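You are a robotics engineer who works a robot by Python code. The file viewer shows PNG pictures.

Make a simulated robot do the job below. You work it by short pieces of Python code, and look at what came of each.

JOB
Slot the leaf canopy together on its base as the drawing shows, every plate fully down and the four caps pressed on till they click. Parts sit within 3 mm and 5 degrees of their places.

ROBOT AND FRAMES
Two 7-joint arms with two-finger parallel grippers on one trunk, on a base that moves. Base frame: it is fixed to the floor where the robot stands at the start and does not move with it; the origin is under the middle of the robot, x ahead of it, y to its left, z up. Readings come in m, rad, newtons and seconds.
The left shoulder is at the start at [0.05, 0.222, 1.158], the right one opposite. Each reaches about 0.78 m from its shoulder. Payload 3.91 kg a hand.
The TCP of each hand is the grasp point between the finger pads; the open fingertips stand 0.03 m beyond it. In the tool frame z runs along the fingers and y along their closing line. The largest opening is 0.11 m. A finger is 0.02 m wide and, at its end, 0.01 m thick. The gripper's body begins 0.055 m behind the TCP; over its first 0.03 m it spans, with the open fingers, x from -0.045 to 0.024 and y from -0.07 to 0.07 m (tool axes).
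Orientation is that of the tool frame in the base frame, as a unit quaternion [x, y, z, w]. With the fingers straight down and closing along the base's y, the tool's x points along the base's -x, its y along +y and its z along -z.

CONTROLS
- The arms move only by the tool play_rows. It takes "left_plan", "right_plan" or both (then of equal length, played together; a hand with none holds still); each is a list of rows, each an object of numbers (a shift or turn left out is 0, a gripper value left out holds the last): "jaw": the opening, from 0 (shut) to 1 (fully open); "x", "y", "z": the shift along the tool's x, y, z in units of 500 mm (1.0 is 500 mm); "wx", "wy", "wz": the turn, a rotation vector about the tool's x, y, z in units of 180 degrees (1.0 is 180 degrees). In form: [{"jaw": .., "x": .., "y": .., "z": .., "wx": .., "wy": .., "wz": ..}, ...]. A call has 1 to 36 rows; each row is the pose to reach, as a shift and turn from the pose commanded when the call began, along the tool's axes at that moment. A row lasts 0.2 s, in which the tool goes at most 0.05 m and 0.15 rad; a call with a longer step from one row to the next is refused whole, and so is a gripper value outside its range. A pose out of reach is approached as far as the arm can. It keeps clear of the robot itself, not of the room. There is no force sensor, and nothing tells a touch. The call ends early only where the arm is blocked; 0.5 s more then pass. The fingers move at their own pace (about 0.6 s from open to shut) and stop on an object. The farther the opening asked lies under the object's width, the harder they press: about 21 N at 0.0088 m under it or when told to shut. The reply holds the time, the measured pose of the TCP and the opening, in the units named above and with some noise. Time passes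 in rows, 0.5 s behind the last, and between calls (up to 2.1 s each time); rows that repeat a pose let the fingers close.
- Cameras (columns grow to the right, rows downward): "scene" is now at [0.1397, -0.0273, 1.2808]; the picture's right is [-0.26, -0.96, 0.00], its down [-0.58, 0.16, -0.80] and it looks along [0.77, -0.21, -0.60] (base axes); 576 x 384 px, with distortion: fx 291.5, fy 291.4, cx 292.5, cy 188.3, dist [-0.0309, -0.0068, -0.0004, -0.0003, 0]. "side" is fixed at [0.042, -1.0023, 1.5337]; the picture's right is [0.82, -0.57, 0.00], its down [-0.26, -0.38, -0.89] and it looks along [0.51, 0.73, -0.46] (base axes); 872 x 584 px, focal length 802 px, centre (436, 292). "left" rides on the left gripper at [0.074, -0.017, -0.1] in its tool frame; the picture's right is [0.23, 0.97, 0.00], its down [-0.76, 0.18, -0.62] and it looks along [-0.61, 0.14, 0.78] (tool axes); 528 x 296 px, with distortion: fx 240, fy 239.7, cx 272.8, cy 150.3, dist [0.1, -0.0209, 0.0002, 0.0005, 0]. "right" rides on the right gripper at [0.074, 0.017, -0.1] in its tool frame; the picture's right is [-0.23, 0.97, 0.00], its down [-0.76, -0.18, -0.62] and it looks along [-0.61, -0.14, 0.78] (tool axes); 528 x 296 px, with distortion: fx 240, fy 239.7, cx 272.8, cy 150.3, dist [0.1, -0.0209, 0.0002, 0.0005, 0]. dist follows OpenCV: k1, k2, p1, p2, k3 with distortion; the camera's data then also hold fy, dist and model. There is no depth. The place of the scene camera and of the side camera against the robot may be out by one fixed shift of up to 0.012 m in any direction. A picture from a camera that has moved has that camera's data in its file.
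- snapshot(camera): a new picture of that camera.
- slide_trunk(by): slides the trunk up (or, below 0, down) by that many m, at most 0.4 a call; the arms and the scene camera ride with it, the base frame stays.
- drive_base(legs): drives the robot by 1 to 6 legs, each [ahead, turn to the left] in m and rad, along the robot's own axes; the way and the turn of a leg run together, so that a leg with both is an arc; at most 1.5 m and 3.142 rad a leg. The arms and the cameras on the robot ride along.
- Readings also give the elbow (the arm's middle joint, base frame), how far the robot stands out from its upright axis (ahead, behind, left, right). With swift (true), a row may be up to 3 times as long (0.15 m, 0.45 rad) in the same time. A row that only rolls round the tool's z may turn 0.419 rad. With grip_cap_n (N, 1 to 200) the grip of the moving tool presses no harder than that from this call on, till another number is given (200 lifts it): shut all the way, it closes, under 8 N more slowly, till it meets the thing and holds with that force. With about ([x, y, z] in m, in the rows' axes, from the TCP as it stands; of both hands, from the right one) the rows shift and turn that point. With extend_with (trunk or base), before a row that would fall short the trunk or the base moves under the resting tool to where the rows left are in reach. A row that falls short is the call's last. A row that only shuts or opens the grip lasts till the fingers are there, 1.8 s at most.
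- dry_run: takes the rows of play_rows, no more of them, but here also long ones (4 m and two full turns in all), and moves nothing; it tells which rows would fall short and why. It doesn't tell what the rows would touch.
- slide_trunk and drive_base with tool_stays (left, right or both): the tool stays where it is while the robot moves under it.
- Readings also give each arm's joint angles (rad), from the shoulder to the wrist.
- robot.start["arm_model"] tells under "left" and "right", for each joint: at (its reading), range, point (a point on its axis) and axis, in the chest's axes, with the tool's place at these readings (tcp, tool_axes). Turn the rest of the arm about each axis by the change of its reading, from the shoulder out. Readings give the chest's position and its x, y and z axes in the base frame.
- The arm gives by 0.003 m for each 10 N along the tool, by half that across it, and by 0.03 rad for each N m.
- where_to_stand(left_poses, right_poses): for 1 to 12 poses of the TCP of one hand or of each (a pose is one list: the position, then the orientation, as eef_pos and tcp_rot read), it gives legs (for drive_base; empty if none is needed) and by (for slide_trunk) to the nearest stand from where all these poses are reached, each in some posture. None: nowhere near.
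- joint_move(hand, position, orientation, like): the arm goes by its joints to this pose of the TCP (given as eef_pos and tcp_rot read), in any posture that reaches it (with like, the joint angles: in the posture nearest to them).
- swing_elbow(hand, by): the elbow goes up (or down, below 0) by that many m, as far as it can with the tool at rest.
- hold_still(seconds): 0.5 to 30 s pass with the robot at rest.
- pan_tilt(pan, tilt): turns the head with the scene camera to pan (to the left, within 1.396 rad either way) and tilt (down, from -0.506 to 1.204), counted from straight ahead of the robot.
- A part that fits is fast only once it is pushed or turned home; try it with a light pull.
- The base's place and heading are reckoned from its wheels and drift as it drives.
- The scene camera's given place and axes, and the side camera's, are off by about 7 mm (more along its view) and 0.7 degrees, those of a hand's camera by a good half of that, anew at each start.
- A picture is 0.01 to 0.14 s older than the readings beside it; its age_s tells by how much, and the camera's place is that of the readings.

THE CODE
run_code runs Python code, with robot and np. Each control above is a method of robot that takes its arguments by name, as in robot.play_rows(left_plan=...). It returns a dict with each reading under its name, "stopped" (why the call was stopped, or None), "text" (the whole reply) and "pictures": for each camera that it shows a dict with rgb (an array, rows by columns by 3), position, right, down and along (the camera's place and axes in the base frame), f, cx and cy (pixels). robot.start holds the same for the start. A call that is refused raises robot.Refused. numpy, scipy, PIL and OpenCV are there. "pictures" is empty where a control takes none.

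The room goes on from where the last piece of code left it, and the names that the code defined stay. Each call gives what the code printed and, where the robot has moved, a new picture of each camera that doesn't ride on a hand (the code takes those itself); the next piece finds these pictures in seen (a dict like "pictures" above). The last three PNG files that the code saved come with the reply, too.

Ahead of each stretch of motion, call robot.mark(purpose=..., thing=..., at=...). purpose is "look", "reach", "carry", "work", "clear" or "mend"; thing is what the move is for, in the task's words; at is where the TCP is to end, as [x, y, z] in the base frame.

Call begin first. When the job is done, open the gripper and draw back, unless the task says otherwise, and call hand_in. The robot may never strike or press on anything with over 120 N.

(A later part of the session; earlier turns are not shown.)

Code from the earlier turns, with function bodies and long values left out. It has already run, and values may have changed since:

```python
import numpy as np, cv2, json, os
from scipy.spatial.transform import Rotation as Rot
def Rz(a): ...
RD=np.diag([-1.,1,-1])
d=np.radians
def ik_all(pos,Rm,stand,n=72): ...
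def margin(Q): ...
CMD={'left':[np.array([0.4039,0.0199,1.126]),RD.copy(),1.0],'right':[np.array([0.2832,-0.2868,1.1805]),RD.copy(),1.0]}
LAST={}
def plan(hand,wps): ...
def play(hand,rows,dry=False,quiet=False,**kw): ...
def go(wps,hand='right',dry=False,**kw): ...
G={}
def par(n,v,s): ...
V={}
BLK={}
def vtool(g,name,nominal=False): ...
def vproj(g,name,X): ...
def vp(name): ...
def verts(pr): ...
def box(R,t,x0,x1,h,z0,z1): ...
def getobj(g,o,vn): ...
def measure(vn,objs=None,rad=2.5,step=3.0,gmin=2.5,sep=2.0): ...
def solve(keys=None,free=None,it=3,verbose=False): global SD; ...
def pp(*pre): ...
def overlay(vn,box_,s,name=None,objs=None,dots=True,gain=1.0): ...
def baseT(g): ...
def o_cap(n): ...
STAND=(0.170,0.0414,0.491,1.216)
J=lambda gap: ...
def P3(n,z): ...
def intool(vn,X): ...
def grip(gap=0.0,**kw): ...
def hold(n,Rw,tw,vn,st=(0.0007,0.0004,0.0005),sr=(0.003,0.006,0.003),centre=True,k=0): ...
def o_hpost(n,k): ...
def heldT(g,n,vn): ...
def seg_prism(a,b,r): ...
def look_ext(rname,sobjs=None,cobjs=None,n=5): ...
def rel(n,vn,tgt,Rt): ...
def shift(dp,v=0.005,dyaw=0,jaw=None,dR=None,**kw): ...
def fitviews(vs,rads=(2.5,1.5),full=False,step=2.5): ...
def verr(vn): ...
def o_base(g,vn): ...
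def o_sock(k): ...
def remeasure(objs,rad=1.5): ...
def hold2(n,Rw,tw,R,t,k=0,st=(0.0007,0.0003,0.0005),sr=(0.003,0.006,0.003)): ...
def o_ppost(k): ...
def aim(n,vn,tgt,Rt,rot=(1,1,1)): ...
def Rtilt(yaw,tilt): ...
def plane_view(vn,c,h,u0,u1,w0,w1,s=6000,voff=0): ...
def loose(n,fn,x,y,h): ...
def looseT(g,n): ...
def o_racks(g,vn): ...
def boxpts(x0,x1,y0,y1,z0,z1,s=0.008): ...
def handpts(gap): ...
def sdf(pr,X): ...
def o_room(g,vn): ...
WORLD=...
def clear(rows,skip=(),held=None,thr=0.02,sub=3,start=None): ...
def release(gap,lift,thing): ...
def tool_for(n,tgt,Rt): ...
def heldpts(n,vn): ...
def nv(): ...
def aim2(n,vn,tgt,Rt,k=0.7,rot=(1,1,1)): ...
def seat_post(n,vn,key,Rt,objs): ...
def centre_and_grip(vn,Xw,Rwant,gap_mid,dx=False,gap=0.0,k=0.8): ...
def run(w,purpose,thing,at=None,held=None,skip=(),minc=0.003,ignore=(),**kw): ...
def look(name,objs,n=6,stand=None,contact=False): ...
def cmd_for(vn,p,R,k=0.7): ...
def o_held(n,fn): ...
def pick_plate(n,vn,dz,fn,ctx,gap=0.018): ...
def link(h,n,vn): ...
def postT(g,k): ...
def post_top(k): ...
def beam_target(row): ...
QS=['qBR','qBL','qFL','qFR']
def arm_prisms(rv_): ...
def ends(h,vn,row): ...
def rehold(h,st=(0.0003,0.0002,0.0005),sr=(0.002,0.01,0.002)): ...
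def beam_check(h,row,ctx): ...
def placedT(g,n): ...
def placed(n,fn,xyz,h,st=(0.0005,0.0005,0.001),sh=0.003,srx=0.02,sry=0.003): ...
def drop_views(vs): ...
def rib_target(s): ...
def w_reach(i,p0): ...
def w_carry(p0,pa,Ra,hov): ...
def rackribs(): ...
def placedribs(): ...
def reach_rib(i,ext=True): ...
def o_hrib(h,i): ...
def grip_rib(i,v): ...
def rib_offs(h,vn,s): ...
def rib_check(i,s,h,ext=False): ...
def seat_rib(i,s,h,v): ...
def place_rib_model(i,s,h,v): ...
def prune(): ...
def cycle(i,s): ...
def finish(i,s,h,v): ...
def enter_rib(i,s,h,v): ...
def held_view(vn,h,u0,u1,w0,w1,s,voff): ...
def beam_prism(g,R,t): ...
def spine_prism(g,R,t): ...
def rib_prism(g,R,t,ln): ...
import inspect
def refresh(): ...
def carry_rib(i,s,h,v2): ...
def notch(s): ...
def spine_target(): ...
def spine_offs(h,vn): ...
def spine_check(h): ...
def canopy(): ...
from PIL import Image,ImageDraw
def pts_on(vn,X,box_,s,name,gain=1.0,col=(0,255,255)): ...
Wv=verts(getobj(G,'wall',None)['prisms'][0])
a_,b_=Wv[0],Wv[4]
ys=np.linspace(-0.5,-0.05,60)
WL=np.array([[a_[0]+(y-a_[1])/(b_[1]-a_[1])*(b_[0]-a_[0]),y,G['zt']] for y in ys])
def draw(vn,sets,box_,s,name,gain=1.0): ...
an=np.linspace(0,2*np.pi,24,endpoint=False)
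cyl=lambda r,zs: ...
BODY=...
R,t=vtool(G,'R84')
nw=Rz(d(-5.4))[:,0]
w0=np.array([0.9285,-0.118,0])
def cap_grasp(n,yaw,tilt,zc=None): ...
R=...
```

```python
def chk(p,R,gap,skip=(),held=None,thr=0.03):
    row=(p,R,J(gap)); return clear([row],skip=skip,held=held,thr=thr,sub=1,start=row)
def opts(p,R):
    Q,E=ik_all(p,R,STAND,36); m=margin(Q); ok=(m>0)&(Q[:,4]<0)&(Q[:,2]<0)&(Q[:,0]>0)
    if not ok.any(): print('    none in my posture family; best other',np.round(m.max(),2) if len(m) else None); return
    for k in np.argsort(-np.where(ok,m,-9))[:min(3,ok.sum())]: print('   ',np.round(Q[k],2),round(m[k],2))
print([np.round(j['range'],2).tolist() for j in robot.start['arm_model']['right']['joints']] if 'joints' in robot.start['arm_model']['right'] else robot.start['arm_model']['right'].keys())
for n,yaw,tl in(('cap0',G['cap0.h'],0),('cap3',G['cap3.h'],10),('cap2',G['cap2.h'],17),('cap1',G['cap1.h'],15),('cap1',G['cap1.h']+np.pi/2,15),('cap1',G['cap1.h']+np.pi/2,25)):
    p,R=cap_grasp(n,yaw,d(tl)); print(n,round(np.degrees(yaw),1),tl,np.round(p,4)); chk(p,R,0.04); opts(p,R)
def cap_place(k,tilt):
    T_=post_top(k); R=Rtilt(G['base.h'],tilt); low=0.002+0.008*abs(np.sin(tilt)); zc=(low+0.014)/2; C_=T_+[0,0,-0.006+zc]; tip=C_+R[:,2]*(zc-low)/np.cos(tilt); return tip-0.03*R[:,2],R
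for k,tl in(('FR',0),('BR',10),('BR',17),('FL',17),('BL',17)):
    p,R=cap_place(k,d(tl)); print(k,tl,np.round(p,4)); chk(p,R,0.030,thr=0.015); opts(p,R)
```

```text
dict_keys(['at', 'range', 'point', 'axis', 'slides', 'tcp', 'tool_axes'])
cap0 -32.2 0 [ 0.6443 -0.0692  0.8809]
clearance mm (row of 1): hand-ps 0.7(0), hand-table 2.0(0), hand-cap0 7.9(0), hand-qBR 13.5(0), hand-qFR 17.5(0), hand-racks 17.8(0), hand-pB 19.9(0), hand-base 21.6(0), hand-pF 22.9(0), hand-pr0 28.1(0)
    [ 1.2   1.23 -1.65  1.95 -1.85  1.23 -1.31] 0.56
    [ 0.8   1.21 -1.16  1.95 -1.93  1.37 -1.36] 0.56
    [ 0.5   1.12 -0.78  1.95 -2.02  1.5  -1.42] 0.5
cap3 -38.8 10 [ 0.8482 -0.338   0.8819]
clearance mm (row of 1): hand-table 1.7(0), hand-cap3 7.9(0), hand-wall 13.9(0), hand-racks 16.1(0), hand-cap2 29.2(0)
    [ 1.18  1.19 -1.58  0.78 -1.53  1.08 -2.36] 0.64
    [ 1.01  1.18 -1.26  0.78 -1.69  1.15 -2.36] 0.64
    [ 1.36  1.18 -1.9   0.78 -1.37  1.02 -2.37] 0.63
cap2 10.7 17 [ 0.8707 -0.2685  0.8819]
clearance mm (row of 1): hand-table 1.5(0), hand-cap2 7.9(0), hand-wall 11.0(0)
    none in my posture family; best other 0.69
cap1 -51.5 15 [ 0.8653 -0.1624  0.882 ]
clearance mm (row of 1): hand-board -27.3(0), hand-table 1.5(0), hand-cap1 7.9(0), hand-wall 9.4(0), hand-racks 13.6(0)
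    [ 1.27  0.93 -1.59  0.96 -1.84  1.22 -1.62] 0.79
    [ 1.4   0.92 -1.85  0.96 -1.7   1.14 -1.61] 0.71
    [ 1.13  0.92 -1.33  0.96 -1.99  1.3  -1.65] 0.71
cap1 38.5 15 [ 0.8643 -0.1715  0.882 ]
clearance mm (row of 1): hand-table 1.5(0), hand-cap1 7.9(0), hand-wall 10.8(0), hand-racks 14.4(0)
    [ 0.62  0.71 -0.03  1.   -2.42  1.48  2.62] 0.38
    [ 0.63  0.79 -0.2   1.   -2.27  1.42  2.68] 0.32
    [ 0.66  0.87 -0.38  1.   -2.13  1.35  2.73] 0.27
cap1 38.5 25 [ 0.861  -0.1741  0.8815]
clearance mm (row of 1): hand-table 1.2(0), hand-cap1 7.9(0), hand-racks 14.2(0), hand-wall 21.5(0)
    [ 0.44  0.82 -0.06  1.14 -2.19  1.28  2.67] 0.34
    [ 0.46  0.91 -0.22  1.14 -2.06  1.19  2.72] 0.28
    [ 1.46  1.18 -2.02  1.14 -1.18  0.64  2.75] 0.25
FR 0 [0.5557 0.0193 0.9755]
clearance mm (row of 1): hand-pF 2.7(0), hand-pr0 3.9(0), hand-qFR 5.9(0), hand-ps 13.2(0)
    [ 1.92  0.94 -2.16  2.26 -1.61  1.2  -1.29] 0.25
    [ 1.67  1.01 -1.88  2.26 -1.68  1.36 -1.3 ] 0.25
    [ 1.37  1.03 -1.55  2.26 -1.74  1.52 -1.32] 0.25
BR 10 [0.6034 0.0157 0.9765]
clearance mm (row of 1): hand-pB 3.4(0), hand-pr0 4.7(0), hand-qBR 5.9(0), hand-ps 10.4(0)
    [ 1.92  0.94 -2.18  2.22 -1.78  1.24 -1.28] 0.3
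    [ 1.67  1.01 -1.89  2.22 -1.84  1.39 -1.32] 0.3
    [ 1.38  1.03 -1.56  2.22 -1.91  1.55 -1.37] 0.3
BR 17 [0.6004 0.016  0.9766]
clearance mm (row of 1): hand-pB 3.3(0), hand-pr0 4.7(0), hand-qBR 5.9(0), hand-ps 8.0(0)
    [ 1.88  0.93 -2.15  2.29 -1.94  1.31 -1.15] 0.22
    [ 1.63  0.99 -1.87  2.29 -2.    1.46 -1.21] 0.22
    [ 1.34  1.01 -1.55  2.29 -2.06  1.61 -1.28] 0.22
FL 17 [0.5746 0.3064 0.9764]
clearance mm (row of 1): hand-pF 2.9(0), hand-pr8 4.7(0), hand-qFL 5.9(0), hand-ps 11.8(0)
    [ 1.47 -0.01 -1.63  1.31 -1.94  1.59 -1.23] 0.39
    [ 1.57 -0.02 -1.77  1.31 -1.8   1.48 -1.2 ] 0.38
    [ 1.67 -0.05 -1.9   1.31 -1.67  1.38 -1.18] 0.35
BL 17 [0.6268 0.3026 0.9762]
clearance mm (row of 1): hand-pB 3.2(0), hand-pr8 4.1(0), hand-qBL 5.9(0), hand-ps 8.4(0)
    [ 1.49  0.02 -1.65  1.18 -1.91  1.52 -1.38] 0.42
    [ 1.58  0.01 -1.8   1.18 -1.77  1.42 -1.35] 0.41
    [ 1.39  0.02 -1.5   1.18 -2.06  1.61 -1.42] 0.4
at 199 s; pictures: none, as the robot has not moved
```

```python
print(np.round(robot.start['arm_model']['right']['range'],2)); print(STAND)
def fam(p,R,stand=None,n=36,pr=True):
    Q,E=ik_all(p,R,stand or STAND,n); ok=(Q[:,4]<0)&(Q[:,2]<0)&(Q[:,0]>0)&(Q[:,5]>0)&(Q[:,1]>-0.3)
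    if pr:
        for q in Q[ok][np.argsort(Q[ok][:,2])]: print('   ',np.round(q,2))
    return Q[ok]
for n,yaw,tl in(('cap2',G['cap2.h'],17),('cap2',G['cap2.h'],25),('cap1',G['cap1.h']+np.pi/2,16)):
    p,R=cap_grasp(n,yaw,d(tl)); print(n,np.degrees(yaw),tl); fam(p,R)
```

```text
[[-1.15  2.97]
 [-0.4   2.57]
 [-2.57  2.57]
 [ 0.03  2.51]
 [-2.86  2.86]
 [-2.01  2.01]
 [-3.    3.  ]]
(0.17, 0.0414, 0.491, 1.216)
cap2 10.739691506587004 17
    [ 1.82  0.9  -3.04  0.94 -0.25  0.56  2.73]
    [ 1.8   0.98 -2.86  0.94 -0.52  0.59  2.87]
    [ 1.74  1.05 -2.66  0.94 -0.77  0.64  2.98]
    [ 1.65  1.11 -2.42  0.94 -0.99  0.7   3.06]
    [ 1.51  1.16 -2.13  0.94 -1.18  0.77  3.12]
    [ 1.32  1.19 -1.8   0.94 -1.36  0.84 -3.13]
    [ 1.11  1.2  -1.45  0.94 -1.52  0.92 -3.12]
    [ 0.91  1.18 -1.11  0.94 -1.68  1.   -3.12]
    [ 0.75  1.13 -0.81  0.94 -1.82  1.08 -3.14]
    [ 0.64  1.07 -0.56  0.94 -1.97  1.16  3.12]
    [ 0.58  1.   -0.34  0.94 -2.11  1.23  3.08]
    [ 0.54  0.93 -0.16  0.94 -2.25  1.3   3.03]
cap2 10.739691506587004 25
    [ 1.91  0.94 -3.11  1.1  -0.13  0.32  2.6 ]
    [ 1.9   1.03 -2.95  1.1  -0.53  0.35  2.86]
    [ 1.84  1.12 -2.75  1.1  -0.85  0.41  3.05]
    [ 1.73  1.2  -2.5   1.1  -1.11  0.49 -3.11]
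    [ 1.54  1.26 -2.17  1.1  -1.31  0.58 -3.05]
    [ 1.25  1.29 -1.74  1.1  -1.48  0.67 -3.02]
    [ 0.92  1.29 -1.28  1.1  -1.63  0.76 -3.02]
    [ 0.66  1.25 -0.88  1.1  -1.77  0.85 -3.03]
    [ 0.49  1.18 -0.57  1.1  -1.9   0.94 -3.07]
    [ 0.4   1.1  -0.33  1.1  -2.02  1.03 -3.11]
    [ 0.35  1.01 -0.15  1.1  -2.14  1.11  3.12]
cap1 38.527914053526274 16
    [ 1.83  0.74 -3.07  1.01 -0.05  0.58  2.27]
    [ 1.82  0.82 -2.91  1.01 -0.33  0.6   2.42]
    [ 1.78  0.9  -2.72  1.01 -0.59  0.64  2.55]
    [ 1.7   0.98 -2.51  1.01 -0.82  0.69  2.66]
    [ 1.6   1.04 -2.27  1.01 -1.03  0.76  2.73]
    [ 1.45  1.08 -1.99  1.01 -1.22  0.84  2.79]
    [ 1.28  1.1  -1.68  1.01 -1.39  0.92  2.82]
    [ 1.1   1.1  -1.36  1.01 -1.55  1.01  2.83]
    [ 0.93  1.07 -1.06  1.01 -1.7   1.09  2.82]
    [ 0.8   1.02 -0.79  1.01 -1.84  1.18  2.8 ]
    [ 0.7   0.95 -0.56  1.01 -1.98  1.26  2.77]
    [ 0.64  0.88 -0.36  1.01 -2.12  1.34  2.73]
    [ 0.61  0.8  -0.18  1.01 -2.27  1.41  2.68]
    [ 0.6   0.72 -0.02  1.01 -2.41  1.47  2.62]
at 199 s; pictures: none, as the robot has not moved
```

```python
def cap_prism(g,R,t): return box(R,t,-g['cap.w'],g['cap.w'],g['cap.w'],0,g['cap.H'])
def capT(g,n): return Rz(g[n+'.h']),np.array([g[n+'.x'],g[n+'.y'],g['zt']])
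def cap_grasp(n,yaw,tilt):
    R=Rtilt(yaw,tilt); low=0.0025+0.008*abs(np.sin(tilt)); zc=(low+0.014)/2
    C_=np.array([G[n+'.x'],G[n+'.y'],G['zt']+zc]); tip=C_+R[:,2]*(zc-low)/np.cos(tilt)
    return tip-0.03*R[:,2],R
pg,Rg=cap_grasp('cap0',G['cap0.h'],d(-6)); chk(pg,Rg,0.04); opts(pg,Rg)
p,R=cap_place('FR',d(-6)); chk(p,R,0.03,thr=0.015); opts(p,R)
p0,R0,j0=CMD['right']; save=list(CMD['right']); CMD['right']=[p0+[0,0,0.003],R0,J(0.016)]
w=[dict(p=[p0[0],p0[1],1.04],v=0.03,r=0.02),dict(p=[pg[0],pg[1],1.03],R=Rg,jaw=J(0.04),r=0.04),dict(p=pg+[0,0,0.03],r=0.005),dict(p=pg,v=0.018)]
rows=plan('right',w); clear(rows); CMD['right']=save; print(play('right',rows,dry=True))
for n,yaw,tl in(('cap2',G['cap2.h'],30),('cap1',G['cap1.h']-np.pi/2,-25),('cap1',G['cap1.h']-np.pi/2,-30)):
    p,R=cap_grasp(n,yaw,d(tl)); print(n,round(np.degrees(yaw),1),tl,np.round(p,4)); chk(p,R,0.04); opts(p,R)
```

```text
clearance mm (row of 1): hand-table 2.3(0), hand-cap0 7.9(0), hand-ps 14.3(0), hand-racks 17.4(0), hand-board 20.7(0), hand-base 21.1(0), hand-qBR 23.0(0), hand-pB 28.4(0)
    [ 1.25  1.24 -1.68  1.88 -1.7   1.19 -1.44] 0.63
    [ 0.83  1.22 -1.18  1.88 -1.79  1.34 -1.46] 0.63
    [ 0.53  1.14 -0.79  1.88 -1.89  1.47 -1.5 ] 0.53
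clearance mm (row of 1): hand-pF 3.3(0), hand-pr0 4.0(0), hand-qFR 5.9(0), hand-ps 11.6(0)
    [ 1.93  0.95 -2.19  2.19 -1.47  1.18 -1.42] 0.32
    [ 1.69  1.02 -1.9   2.19 -1.55  1.33 -1.41] 0.32
    [ 1.39  1.04 -1.56  2.19 -1.62  1.49 -1.41] 0.32
clearance mm (row of 15): hand-table 2.3(14), hand-ps 4.8(0), hand-pr4 7.0(0), hand-cap0 7.9(14), hand-pr3 16.3(0), hand-pr5 16.7(0), hand-racks 17.4(14)
every row is in reach
cap2 10.7 30 [ 0.8652 -0.2695  0.8814]
clearance mm (row of 1): hand-table 1.6(0), hand-cap2 7.9(0), hand-wall 18.1(0), hand-cap3 27.1(0)
    [ 1.17  1.34 -1.68  1.18 -1.57  0.56 -2.94] 0.06
    [ 0.76  1.33 -1.14  1.18 -1.71  0.66 -2.95] 0.05
    [ 1.54  1.31 -2.18  1.18 -1.41  0.46 -2.96] 0.04
cap1 -141.5 -25 [ 0.8609 -0.1742  0.882 ]
clearance mm (row of 1): hand-wall -6.0(0), hand-table 1.7(0), hand-cap1 7.9(0), hand-racks 14.3(0)
    [ 0.96  1.19 -1.26  1.14 -1.52  0.83 -0.33] 1.11
    [ 0.75  1.15 -0.92  1.14 -1.66  0.92 -0.33] 1.09
    [ 0.6   1.08 -0.64  1.14 -1.8   1.02 -0.35] 0.99
cap1 -141.5 -30 [ 0.8593 -0.1754  0.8814]
clearance mm (row of 1): hand-table 1.6(0), hand-wall 2.9(0), hand-cap1 7.9(0), hand-racks 14.2(0)
    [ 0.64  1.18 -0.83  1.19 -1.63  0.82 -0.35] 1.16
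    [ 0.87  1.23 -1.19  1.19 -1.49  0.72 -0.35] 1.16
    [ 0.49  1.1  -0.55  1.19 -1.77  0.92 -0.37] 1.09
at 199 s; pictures: scene, side
```

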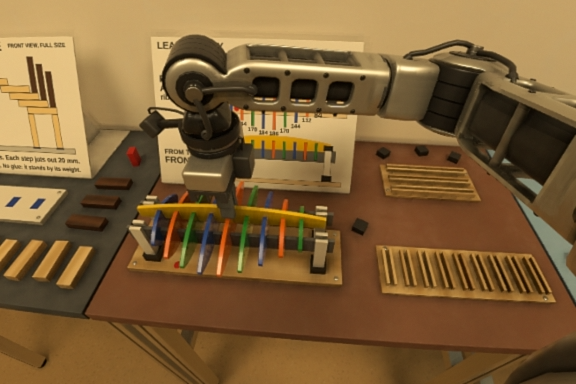

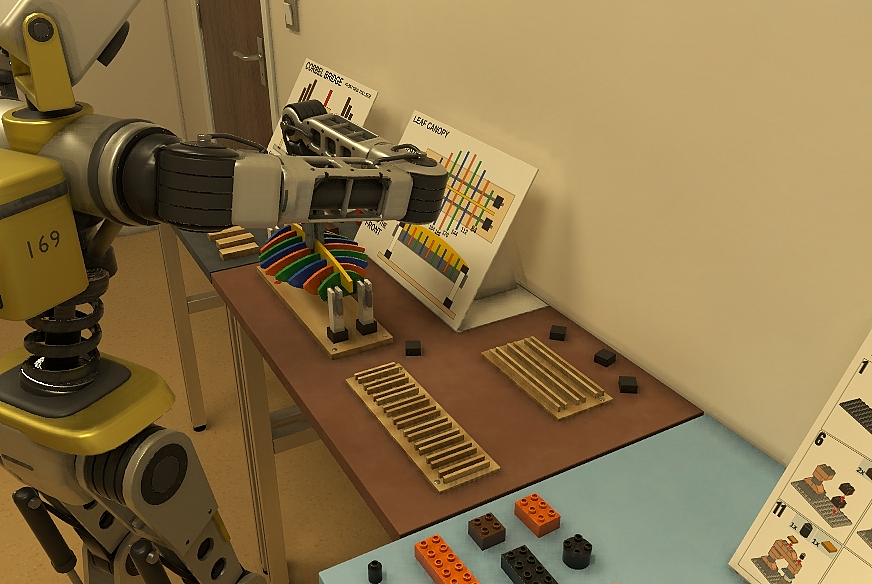

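```python
release(0.016,0.003,'yellow spine'); refresh(); prune()
p0=CMD['right'][0]
w=[dict(p=[p0[0],p0[1],1.04],v=0.03,r=0.02),dict(p=[pg[0],pg[1],1.03],R=Rg,jaw=J(0.04),r=0.04),dict(p=pg+[0,0,0.03],r=0.005),dict(p=pg,v=0.018)]
run(w,'reach','cap',minc=0.003,ignore=('table',))
def cap_look(n,others=(),ext=True):
    v=nv(); look(v,[n]+list(others)); vs=[v]+(look_ext(v,[n]+canopy(),[n]+canopy()) if ext else [])
    fr=['pF','pB','ps']+placedribs()+QS+[n]+[c for c in WORLD if c.startswith('pc')]
    for rad in (3.0,2.0,1.5):
        for x in vs: measure(x,rad=rad,step=2.0)
        solve([k for k in BLK if k[0] in vs or k[1] in fr],free=lambda m:m.split('.')[0] in vs+fr,it=2)
    verr(v); pp(n+'.'); R,t=vtool(G,v); Rw,tw=capT(G,n); print('cap in tool',np.round(R.T@(tw-t)*1000,2),np.round(np.degrees(Rot.from_matrix(R.T@Rw@RD).as_rotvec()),2)); return v,vs
v,vs=cap_look('cap0',['racks'])
overlay(v,(130,0,460,200),3,'a.png',gain=1.6); overlay(vs[1],(310,270,470,390),6,'b.png',dots=False)
```

```text
t=199.9 p=[0.5946 0.1604 0.9943] err_mm=[-0.1  0.3 -0.6] yaw=-95.11 roterr_deg=[ 0.24 -0.16  0.14] gap=0.0155 q=[1.307, 0.532, -1.354, 1.777, -1.778, 1.693, 0.216] chest=[0.1708, 0.0426, 1.2187] stopped=None
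clearance mm (row of 15): hand-table 2.3(14), hand-ps 4.8(0), hand-pr4 7.0(0), hand-cap0 7.9(14), hand-pr3 16.3(0), hand-pr5 16.7(0), hand-racks 17.4(14)
t=203.3 p=[ 0.647  -0.0706  0.8822] err_mm=[ 0.5 -0.   0.1] yaw=-31.98 roterr_deg=[-0.1   0.23  0.2 ] gap=0.0396 q=[0.963, 1.229, -1.358, 1.874, -1.763, 1.279, -1.457] chest=[0.171, 0.0423, 1.2196] stopped=None
R88 pic-cmd mm [ 0.8   0.17 -2.06] deg [-0.02  0.34  0.04]
R88 fit-cmd mm [ 0.44  0.09 -0.04] deg [-0.07  0.13  0.12]
cap0.x=644.30(0.05)  cap0.y=-69.25(0.06)  cap0.h=-32.61(0.21)
cap in tool [-0.65 -0.24 33.25] [-0.16 -6.07  0.56]
at 203 s; pictures: scene, side, a.png, b.png
```

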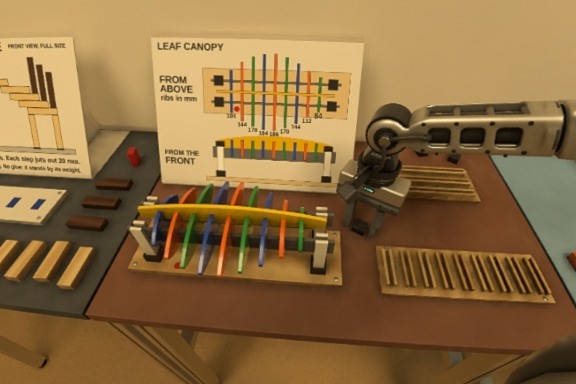

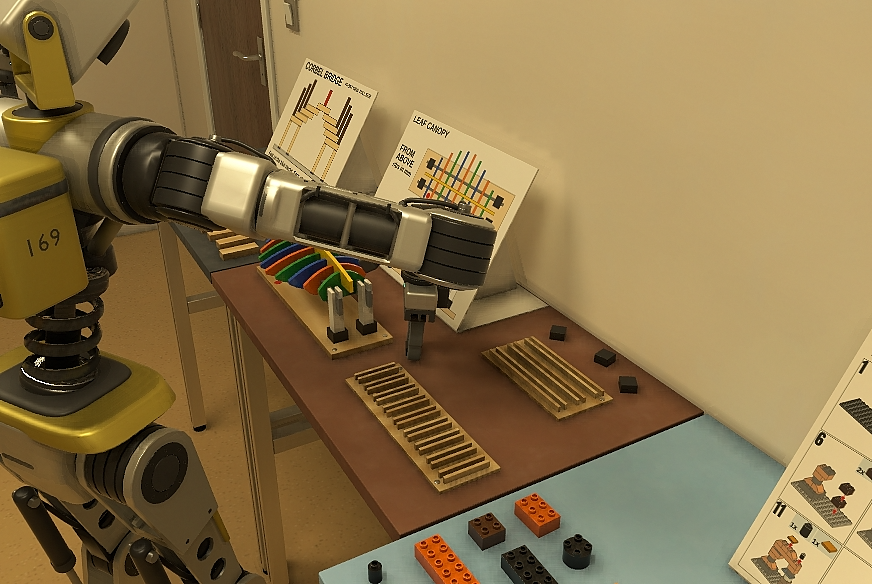

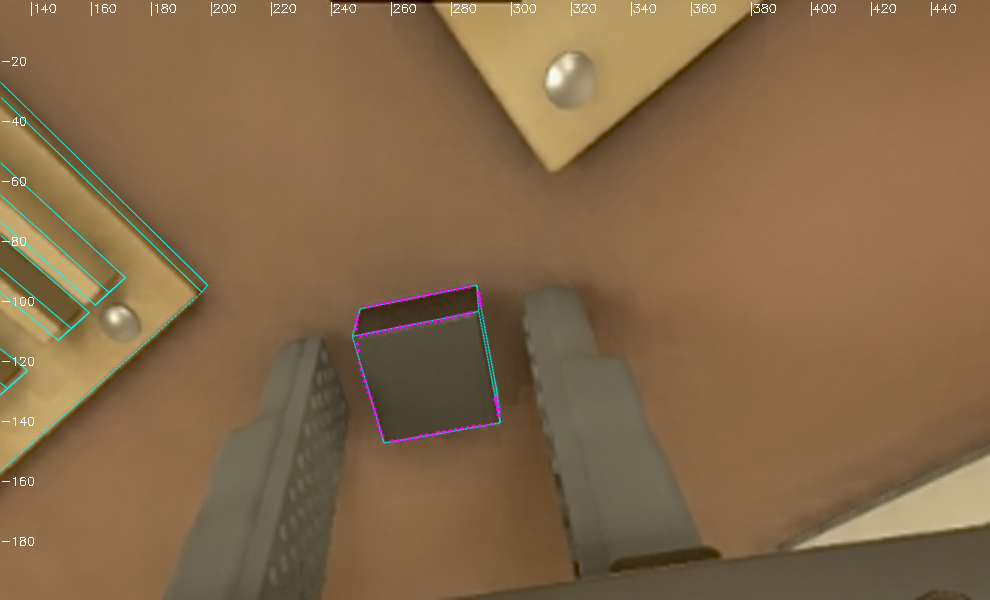

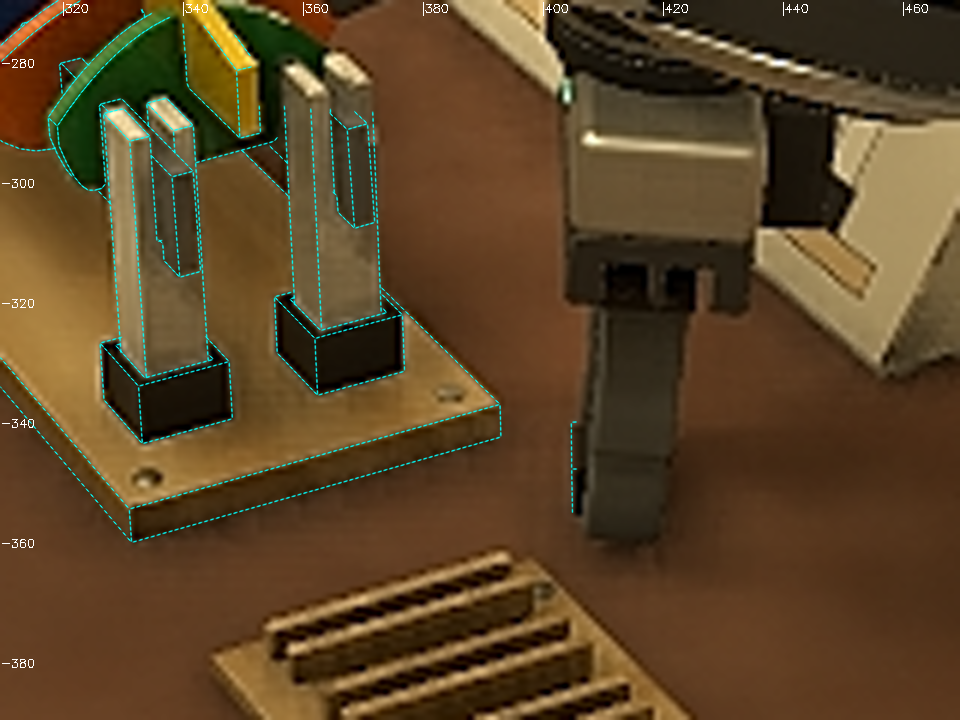

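```python
def cap_grip(n,v,k=0,others=(),corr=True):
    h='h'+n; Rw,tw=capT(G,n); Rw=Rw@Rz(-k*np.pi/2); R,t=vtool(G,v); p,Rc,j=CMD['right']
    e=R.T@(tw+[0,0,0.009]-t); yv=R[:,1]; dyaw=np.arctan2(yv[0]*Rw[1,1]-yv[1]*Rw[0,1],yv[:2]@Rw[:2,1]); dR=Rz(0.8*dyaw); tip=t+R@[0,0,0.025]
    dq=0.8*e[1]*yv+(dR@(t-tip)+tip-t); print('corr',np.round(dq*1000,2),round(np.degrees(dyaw),2))
    if abs(e[1])<0.0006 and abs(dyaw)<d(1.0): dq=0*dq; dR=np.eye(3); play('right',[(p,Rc,0.0),(p,Rc,0.0)])
    else: play('right',[(p+dq,dR@Rc,J(0.034)),(p+dq,dR@Rc,0.0),(p+dq,dR@Rc,0.0)])
    hold2(h,Rw,tw,dR@R,t+dq,st=(0.0006,0.0003,0.0005),sr=(0.004,0.005,0.004)); par(h+'.ty',-0.00015,0.0003); o_held(h,cap_prism); WORLD.remove(n)
    v2=nv(); look(v2,[h]+list(others))
    for rad in (2.5,1.5):
        measure(v2,rad=rad,step=2.0); solve([k_ for k_ in BLK if k_[0]==v2],free=lambda m:m.split('.')[0] in (v2,h),it=3)
    verr(v2); pp(h+'.'); return h,v2
CAPD=0.006
def cap_target(k,flip=0):
    R,t=postT(G,k); Rb,_=baseT(G); yaw=G['base.h']+G['q'+k+'.rz']
    return post_top(k)-[0,0,CAPD],Rz(yaw+flip*np.pi)
def cap_off(h,vn,k):
    R,t=heldT(G,h,vn); c,Rt=cap_target(k); e=Rt.T@(t-c); w=Rot.from_matrix(Rt.T@R).as_rotvec()
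    if abs(w[2])>1.5: w=Rot.from_matrix(Rt.T@R@Rz(np.pi)).as_rotvec()
    print('   cap vs seat mm',np.round(e*1000,2),'deg',np.round(np.degrees(w),2),' bottom over base top',round((t[2]-baseT(G)[1][2])*1000,2)); return e,w
def cap_hover_look(h2,k):
    v=nv(); ctx=canopy(); look(v,[h2]+ctx); vs=[v]+look_ext(v,[h2]+ctx,[h2]+ctx)
    fr=['pF','pB','ps']+placedribs()+QS+[c for c in WORLD if c.startswith('pc')]
    for rad in (2.5,2.0,1.5):
        for x in vs: measure(x,rad=rad,step=2.0)
        solve([k_ for k_ in BLK if k_[0] in vs or k_[1] in fr],free=lambda m:m.split('.')[0] in vs+fr+[h2],it=2)
    verr(v); pp(h2+'.'); pp('q'+k+'.'); cap_off(h2,v,k); return v,vs
h,v2=cap_grip('cap0',v,0,['base']); assert 0.022<LAST['right_finger_gap']<0.025
h2=rehold(h,st=(0.0003,0.0003,0.0005),sr=(0.003,0.006,0.003)); o_held(h2,cap_prism)
c,Rt=cap_target('FR'); pa,Ra=tool_for(h2,c,Rt); p0=CMD['right'][0]
w=[dict(p=[p0[0],p0[1],pa[2]+0.036],v=0.035,r=0.04),dict(p=pa+[0,0,0.036],R=Ra,v=0.035,r=0.014),dict(p=pa+[0,0,0.012],v=0.012)]
run(w,'carry','cap',pa,held=(heldpts(h2,v2),0.024),ignore=('table',))
v,vs=cap_hover_look(h2,'FR')
overlay(v,(130,0,460,200),3,'a.png',gain=1.5); overlay(vs[1],(290,240,400,350),8,'b.png',dots=False); overlay(vs[2],(270,180,370,290),8,'c.png',dots=False)
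```

```text
corr [-0.12 -0.19  0.  ] -0.57
t=204.1 p=[ 0.6469 -0.0706  0.882 ] err_mm=[ 0.4 -0.  -0.1] yaw=-31.98 roterr_deg=[-0.1   0.23  0.2 ] gap=0.0241 q=[0.963, 1.229, -1.358, 1.874, -1.765, 1.278, -1.456] chest=[0.171, 0.0424, 1.2196] stopped=None
hcap0 in hand [-0.65 -0.24 33.25] [-0.16 -6.07  0.56]
R89 pic-cmd mm [ 0.61  0.16 -2.25] deg [-0.03  0.33  0.05]
R89 fit-cmd mm [ 0.6   0.02 -0.72] deg [-0.05  0.18  0.07]
hcap0.tx=-0.75(0.15)  hcap0.ty=0.06(0.11)  hcap0.tz=33.28(0.26)  hcap0.rx=0.07(0.22)  hcap0.ry=-5.89(0.19)  hcap0.rz=-0.01(0.18)
clearance mm (row of 10): held-table 5.6(0), held-qFR 6.7(9), hand-pr0 7.8(9), hand-table 8.0(0), hand-qFR 8.8(9), held-ps 10.9(8), held-pF 12.8(9), hand-ps 13.0(9), hand-pF 15.7(9), held-pr0 16.4(9)
t=206.4 p=[0.5574 0.0178 0.9877] err_mm=[-0.9 -1.2 -1. ] yaw=-6.09 roterr_deg=[-0.14  0.21 -0.32] gap=0.0241 q=[1.189, 1.03, -1.297, 2.206, -1.655, 1.621, -1.398] chest=[0.171, 0.0424, 1.2192] stopped=None
R90 pic-cmd mm [-0.93 -0.07  0.54] deg [-0.13  0.23 -0.41]
R90 fit-cmd mm [-0.83 -0.51 -0.2 ] deg [-0.09  0.28 -0.23]
hcap0i.tx=-0.62(0.11)  hcap0i.ty=-0.17(0.11)  hcap0i.tz=33.01(0.19)  hcap0i.rx=0.06(0.17)  hcap0i.ry=-5.81(0.20)  hcap0i.rz=0.01(0.14)
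qFR.tx=-0.06(0.11)  qFR.ty=-0.11(0.09)  qFR.tz=0.80(0.15)  qFR.rx=0.07(0.10)  qFR.ry=-0.23(0.10)  qFR.rz=-0.44(0.22)
   cap vs seat mm [-1.04 -0.83 12.09] deg [-0.11  0.34 -0.39]  bottom over base top 95.38
at 206 s; pictures: scene, side, a.png, b.png, c.png
```

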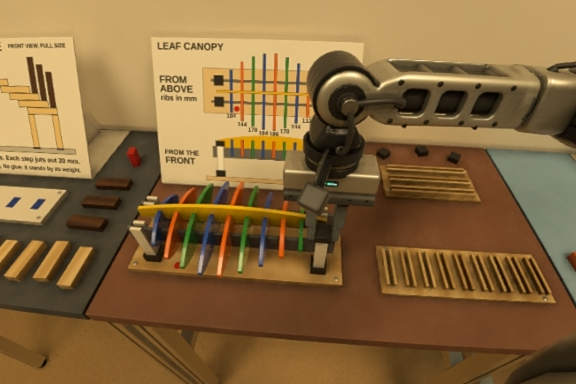

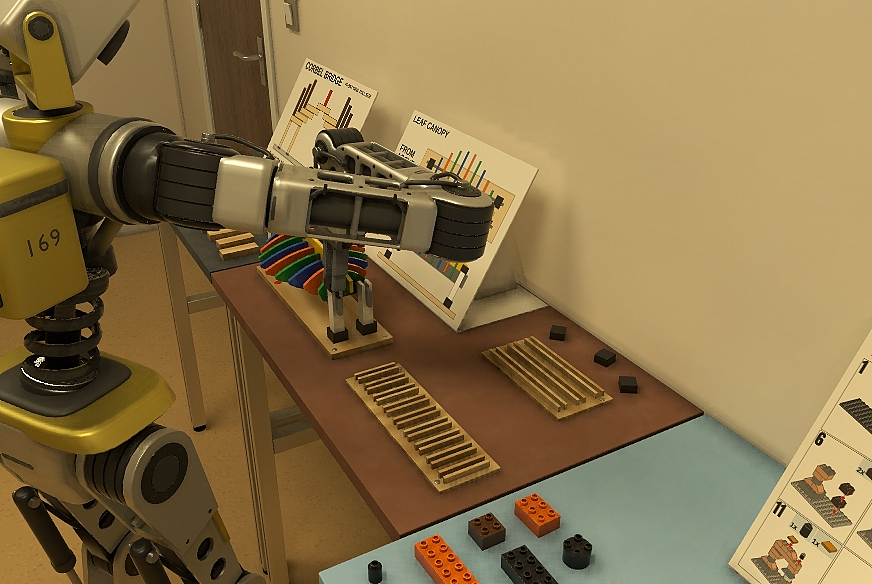

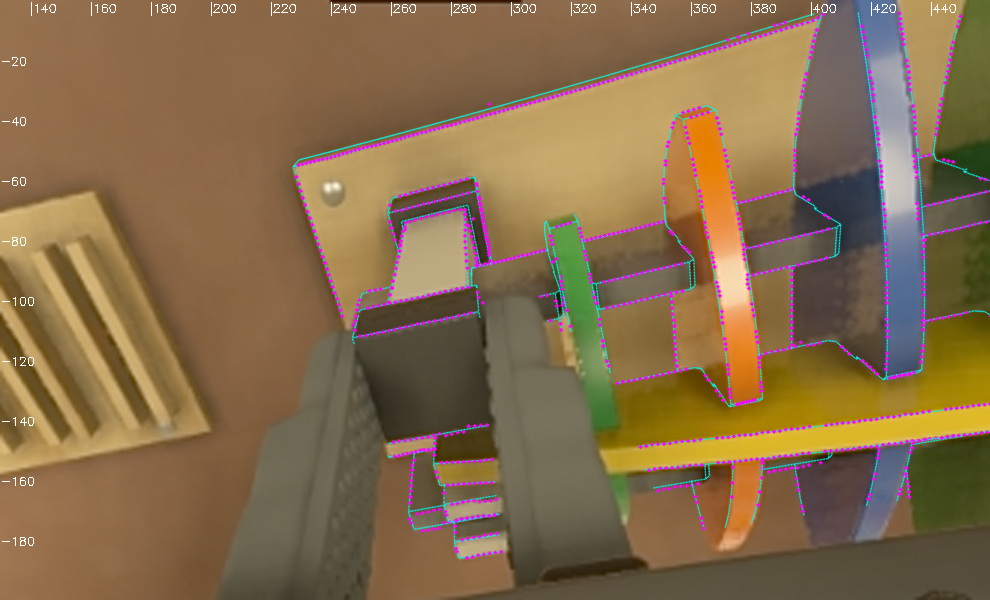

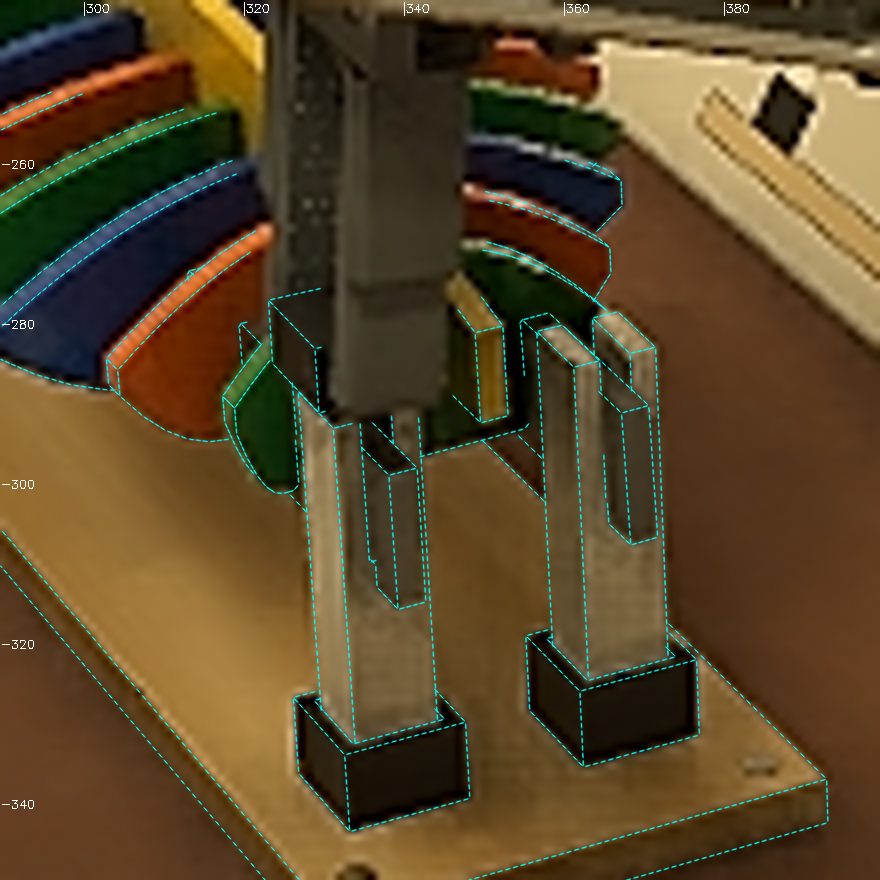

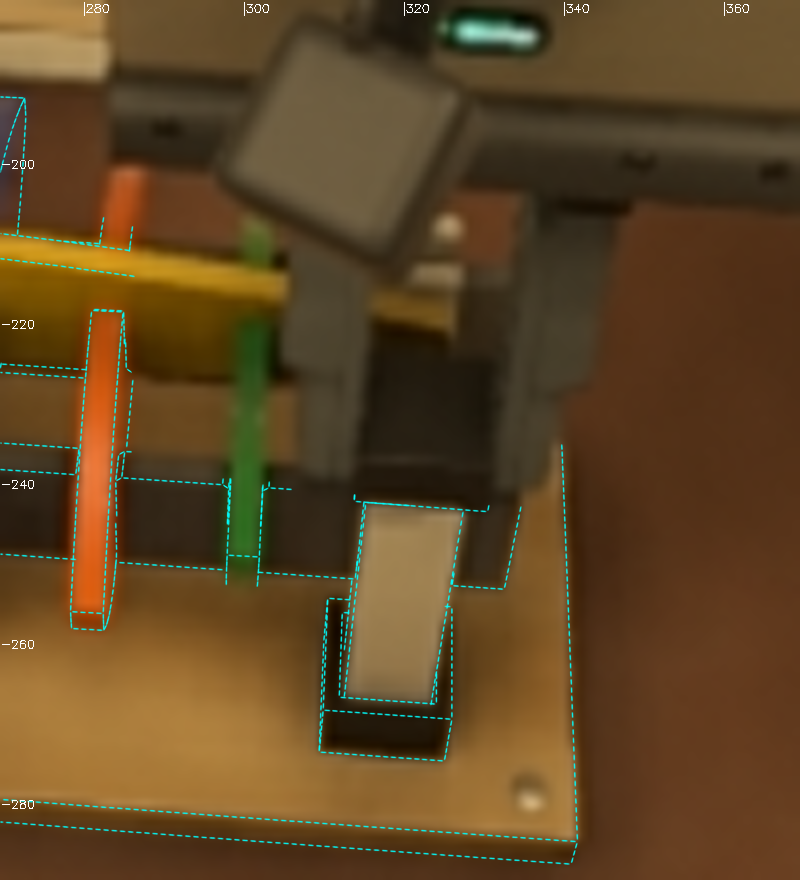

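```python
def cap_check(h,k,ext=True,free=()):
    h2=rehold(h,st=(0.0003,0.0002,0.0008),sr=(0.004,0.012,0.004)); o_held(h2,cap_prism)
    v=nv(); ctx=canopy(); look(v,[h2]+ctx,contact=True); vs=[v]+(look_ext(v,[h2]+ctx,[h2]+ctx) if ext else [])
    for rad in (2.5,1.5):
        for x in vs: measure(x,rad=rad,step=2.0)
        solve([k_ for k_ in BLK if k_[0] in vs],free=lambda m:m.split('.')[0] in vs+[h2]+list(free),it=3)
    verr(v); pp(h2+'.'); e=cap_off(h2,v,k); return h2,v,vs,e
c,Rt=cap_target('FR'); pa,Ra=aim2(h2,v,c,Rt,k=0.95); PA=pa.copy()
robot.mark(purpose='work',thing='cap',at=pa.tolist())
go([dict(p=pa+[0,0,0.0075],R=Ra,v=0.004,r=0.001),dict(p=pa+[0,0,-0.002],v=0.004)])
h3,v,vs,e=cap_check(h2,'FR')
overlay(v,(190,20,390,170),5,'a.png',gain=1.5,dots=False); overlay(vs[1],(290,240,400,350),8,'b.png',dots=False); drop_views(vs)
```

```text
t=207.6 p=[0.5591 0.0182 0.9766] err_mm=[-0.1 -1.5  1.9] yaw=-5.51 roterr_deg=[-0.2   0.32 -0.13] gap=0.0241 q=[1.166, 1.025, -1.314, 2.196, -1.693, 1.6, -1.414] chest=[0.1706, 0.0423, 1.2193] stopped=None
R91 pic-cmd mm [-1.08 -1.45  3.27] deg [-0.22  0.16 -0.21]
R91 fit-cmd mm [-0.67 -0.57  2.41] deg [-0.14  0.23 -0.14]
hcap0ii.tx=-0.62(0.13)  hcap0ii.ty=-0.00(0.10)  hcap0ii.tz=33.10(0.21)  hcap0ii.rx=0.13(0.21)  hcap0ii.ry=-5.66(0.23)  hcap0ii.rz=0.01(0.18)
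   cap vs seat mm [0.15 0.06 0.51] deg [-0.11  0.11  0.11]  bottom over base top 83.8
at 208 s; pictures: scene, side, a.png, b.png
```

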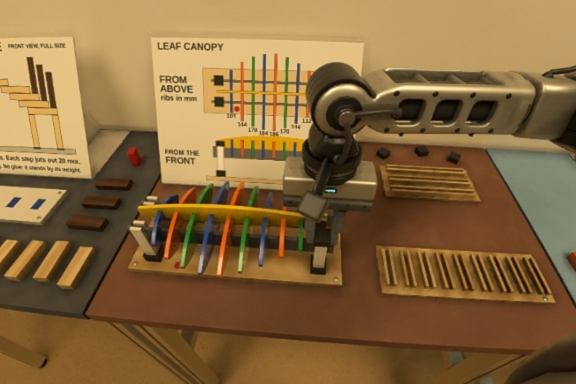

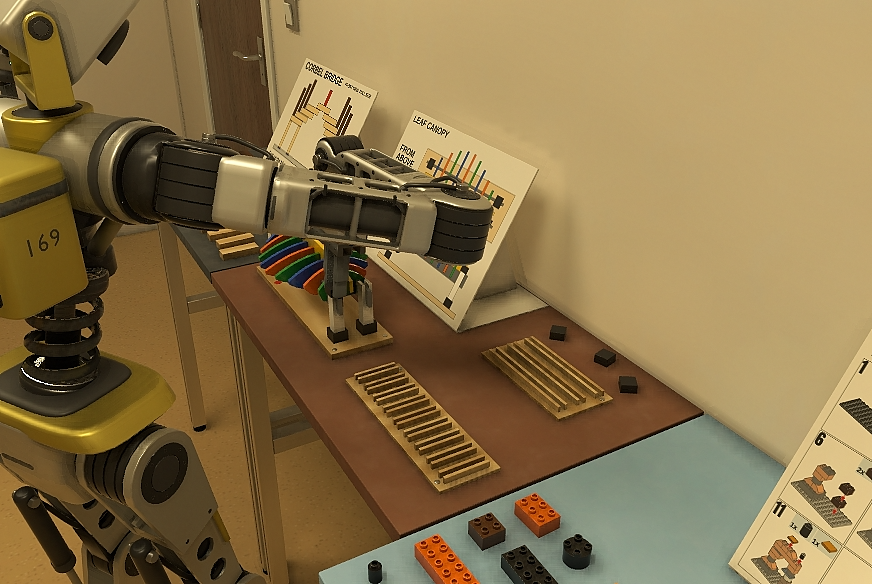

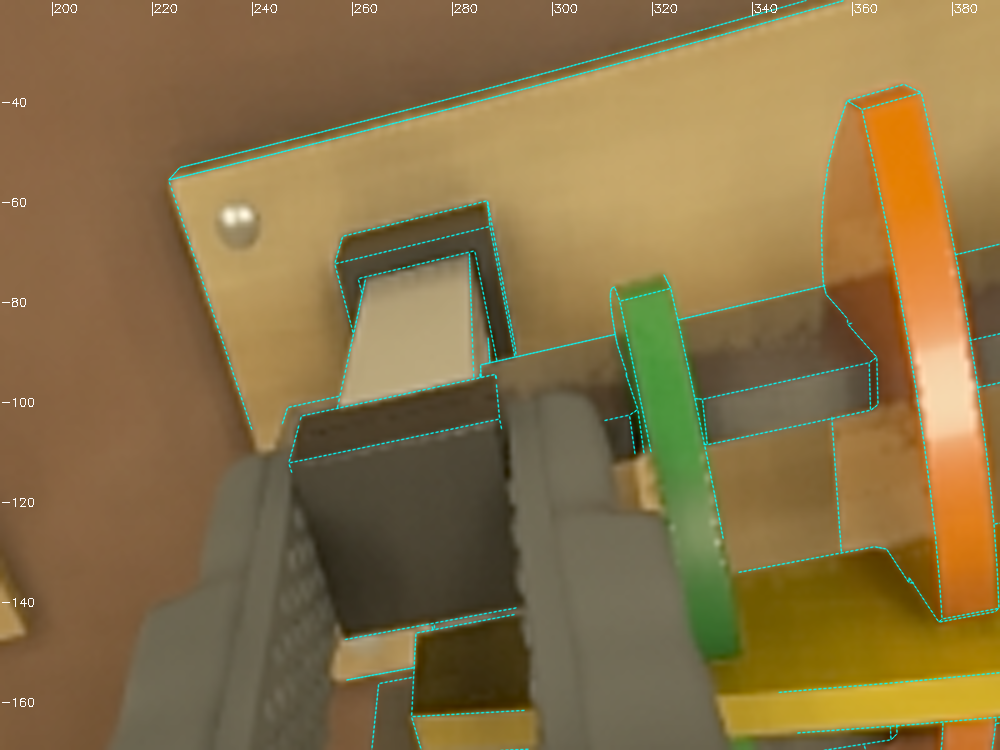

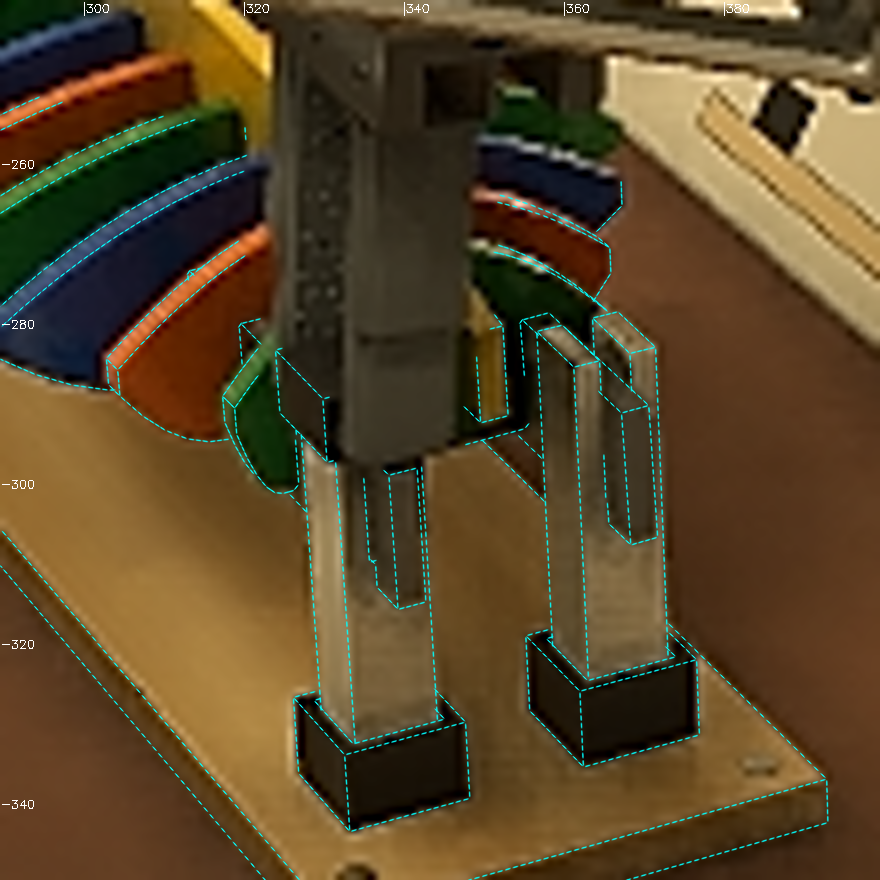

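```python
go([dict(p=PA+[0,0,-0.0075],v=0.003)])
h4,v,vs,e=cap_check(h3,'FR')
overlay(v,(190,20,390,170),5,'a.png',gain=1.5,dots=False); overlay(vs[1],(290,240,400,350),8,'b.png',dots=False); drop_views(vs)
```

```text
t=208.4 p=[0.5588 0.0187 0.9764] err_mm=[-0.4 -1.   7.2] yaw=-5.51 roterr_deg=[-0.22 -0.02 -0.13] gap=0.024 q=[1.164, 1.021, -1.314, 2.194, -1.698, 1.6, -1.412] chest=[0.1699, 0.0409, 1.2202] stopped=None
R92 pic-cmd mm [-1.78 -0.44  7.93] deg [-0.21  0.1  -0.22]
R92 fit-cmd mm [-0.62 -0.43  7.6 ] deg [-0.07  0.17 -0.01]
hcap0iii.tx=-0.66(0.13)  hcap0iii.ty=0.00(0.10)  hcap0iii.tz=33.13(0.21)  hcap0iii.rx=0.18(0.21)  hcap0iii.ry=-5.67(0.23)  hcap0iii.rz=0.02(0.17)
   cap vs seat mm [0.25 0.26 0.15] deg [-0.09  0.04  0.23]  bottom over base top 83.44
at 208 s; pictures: scene, side, a.png, b.png
```

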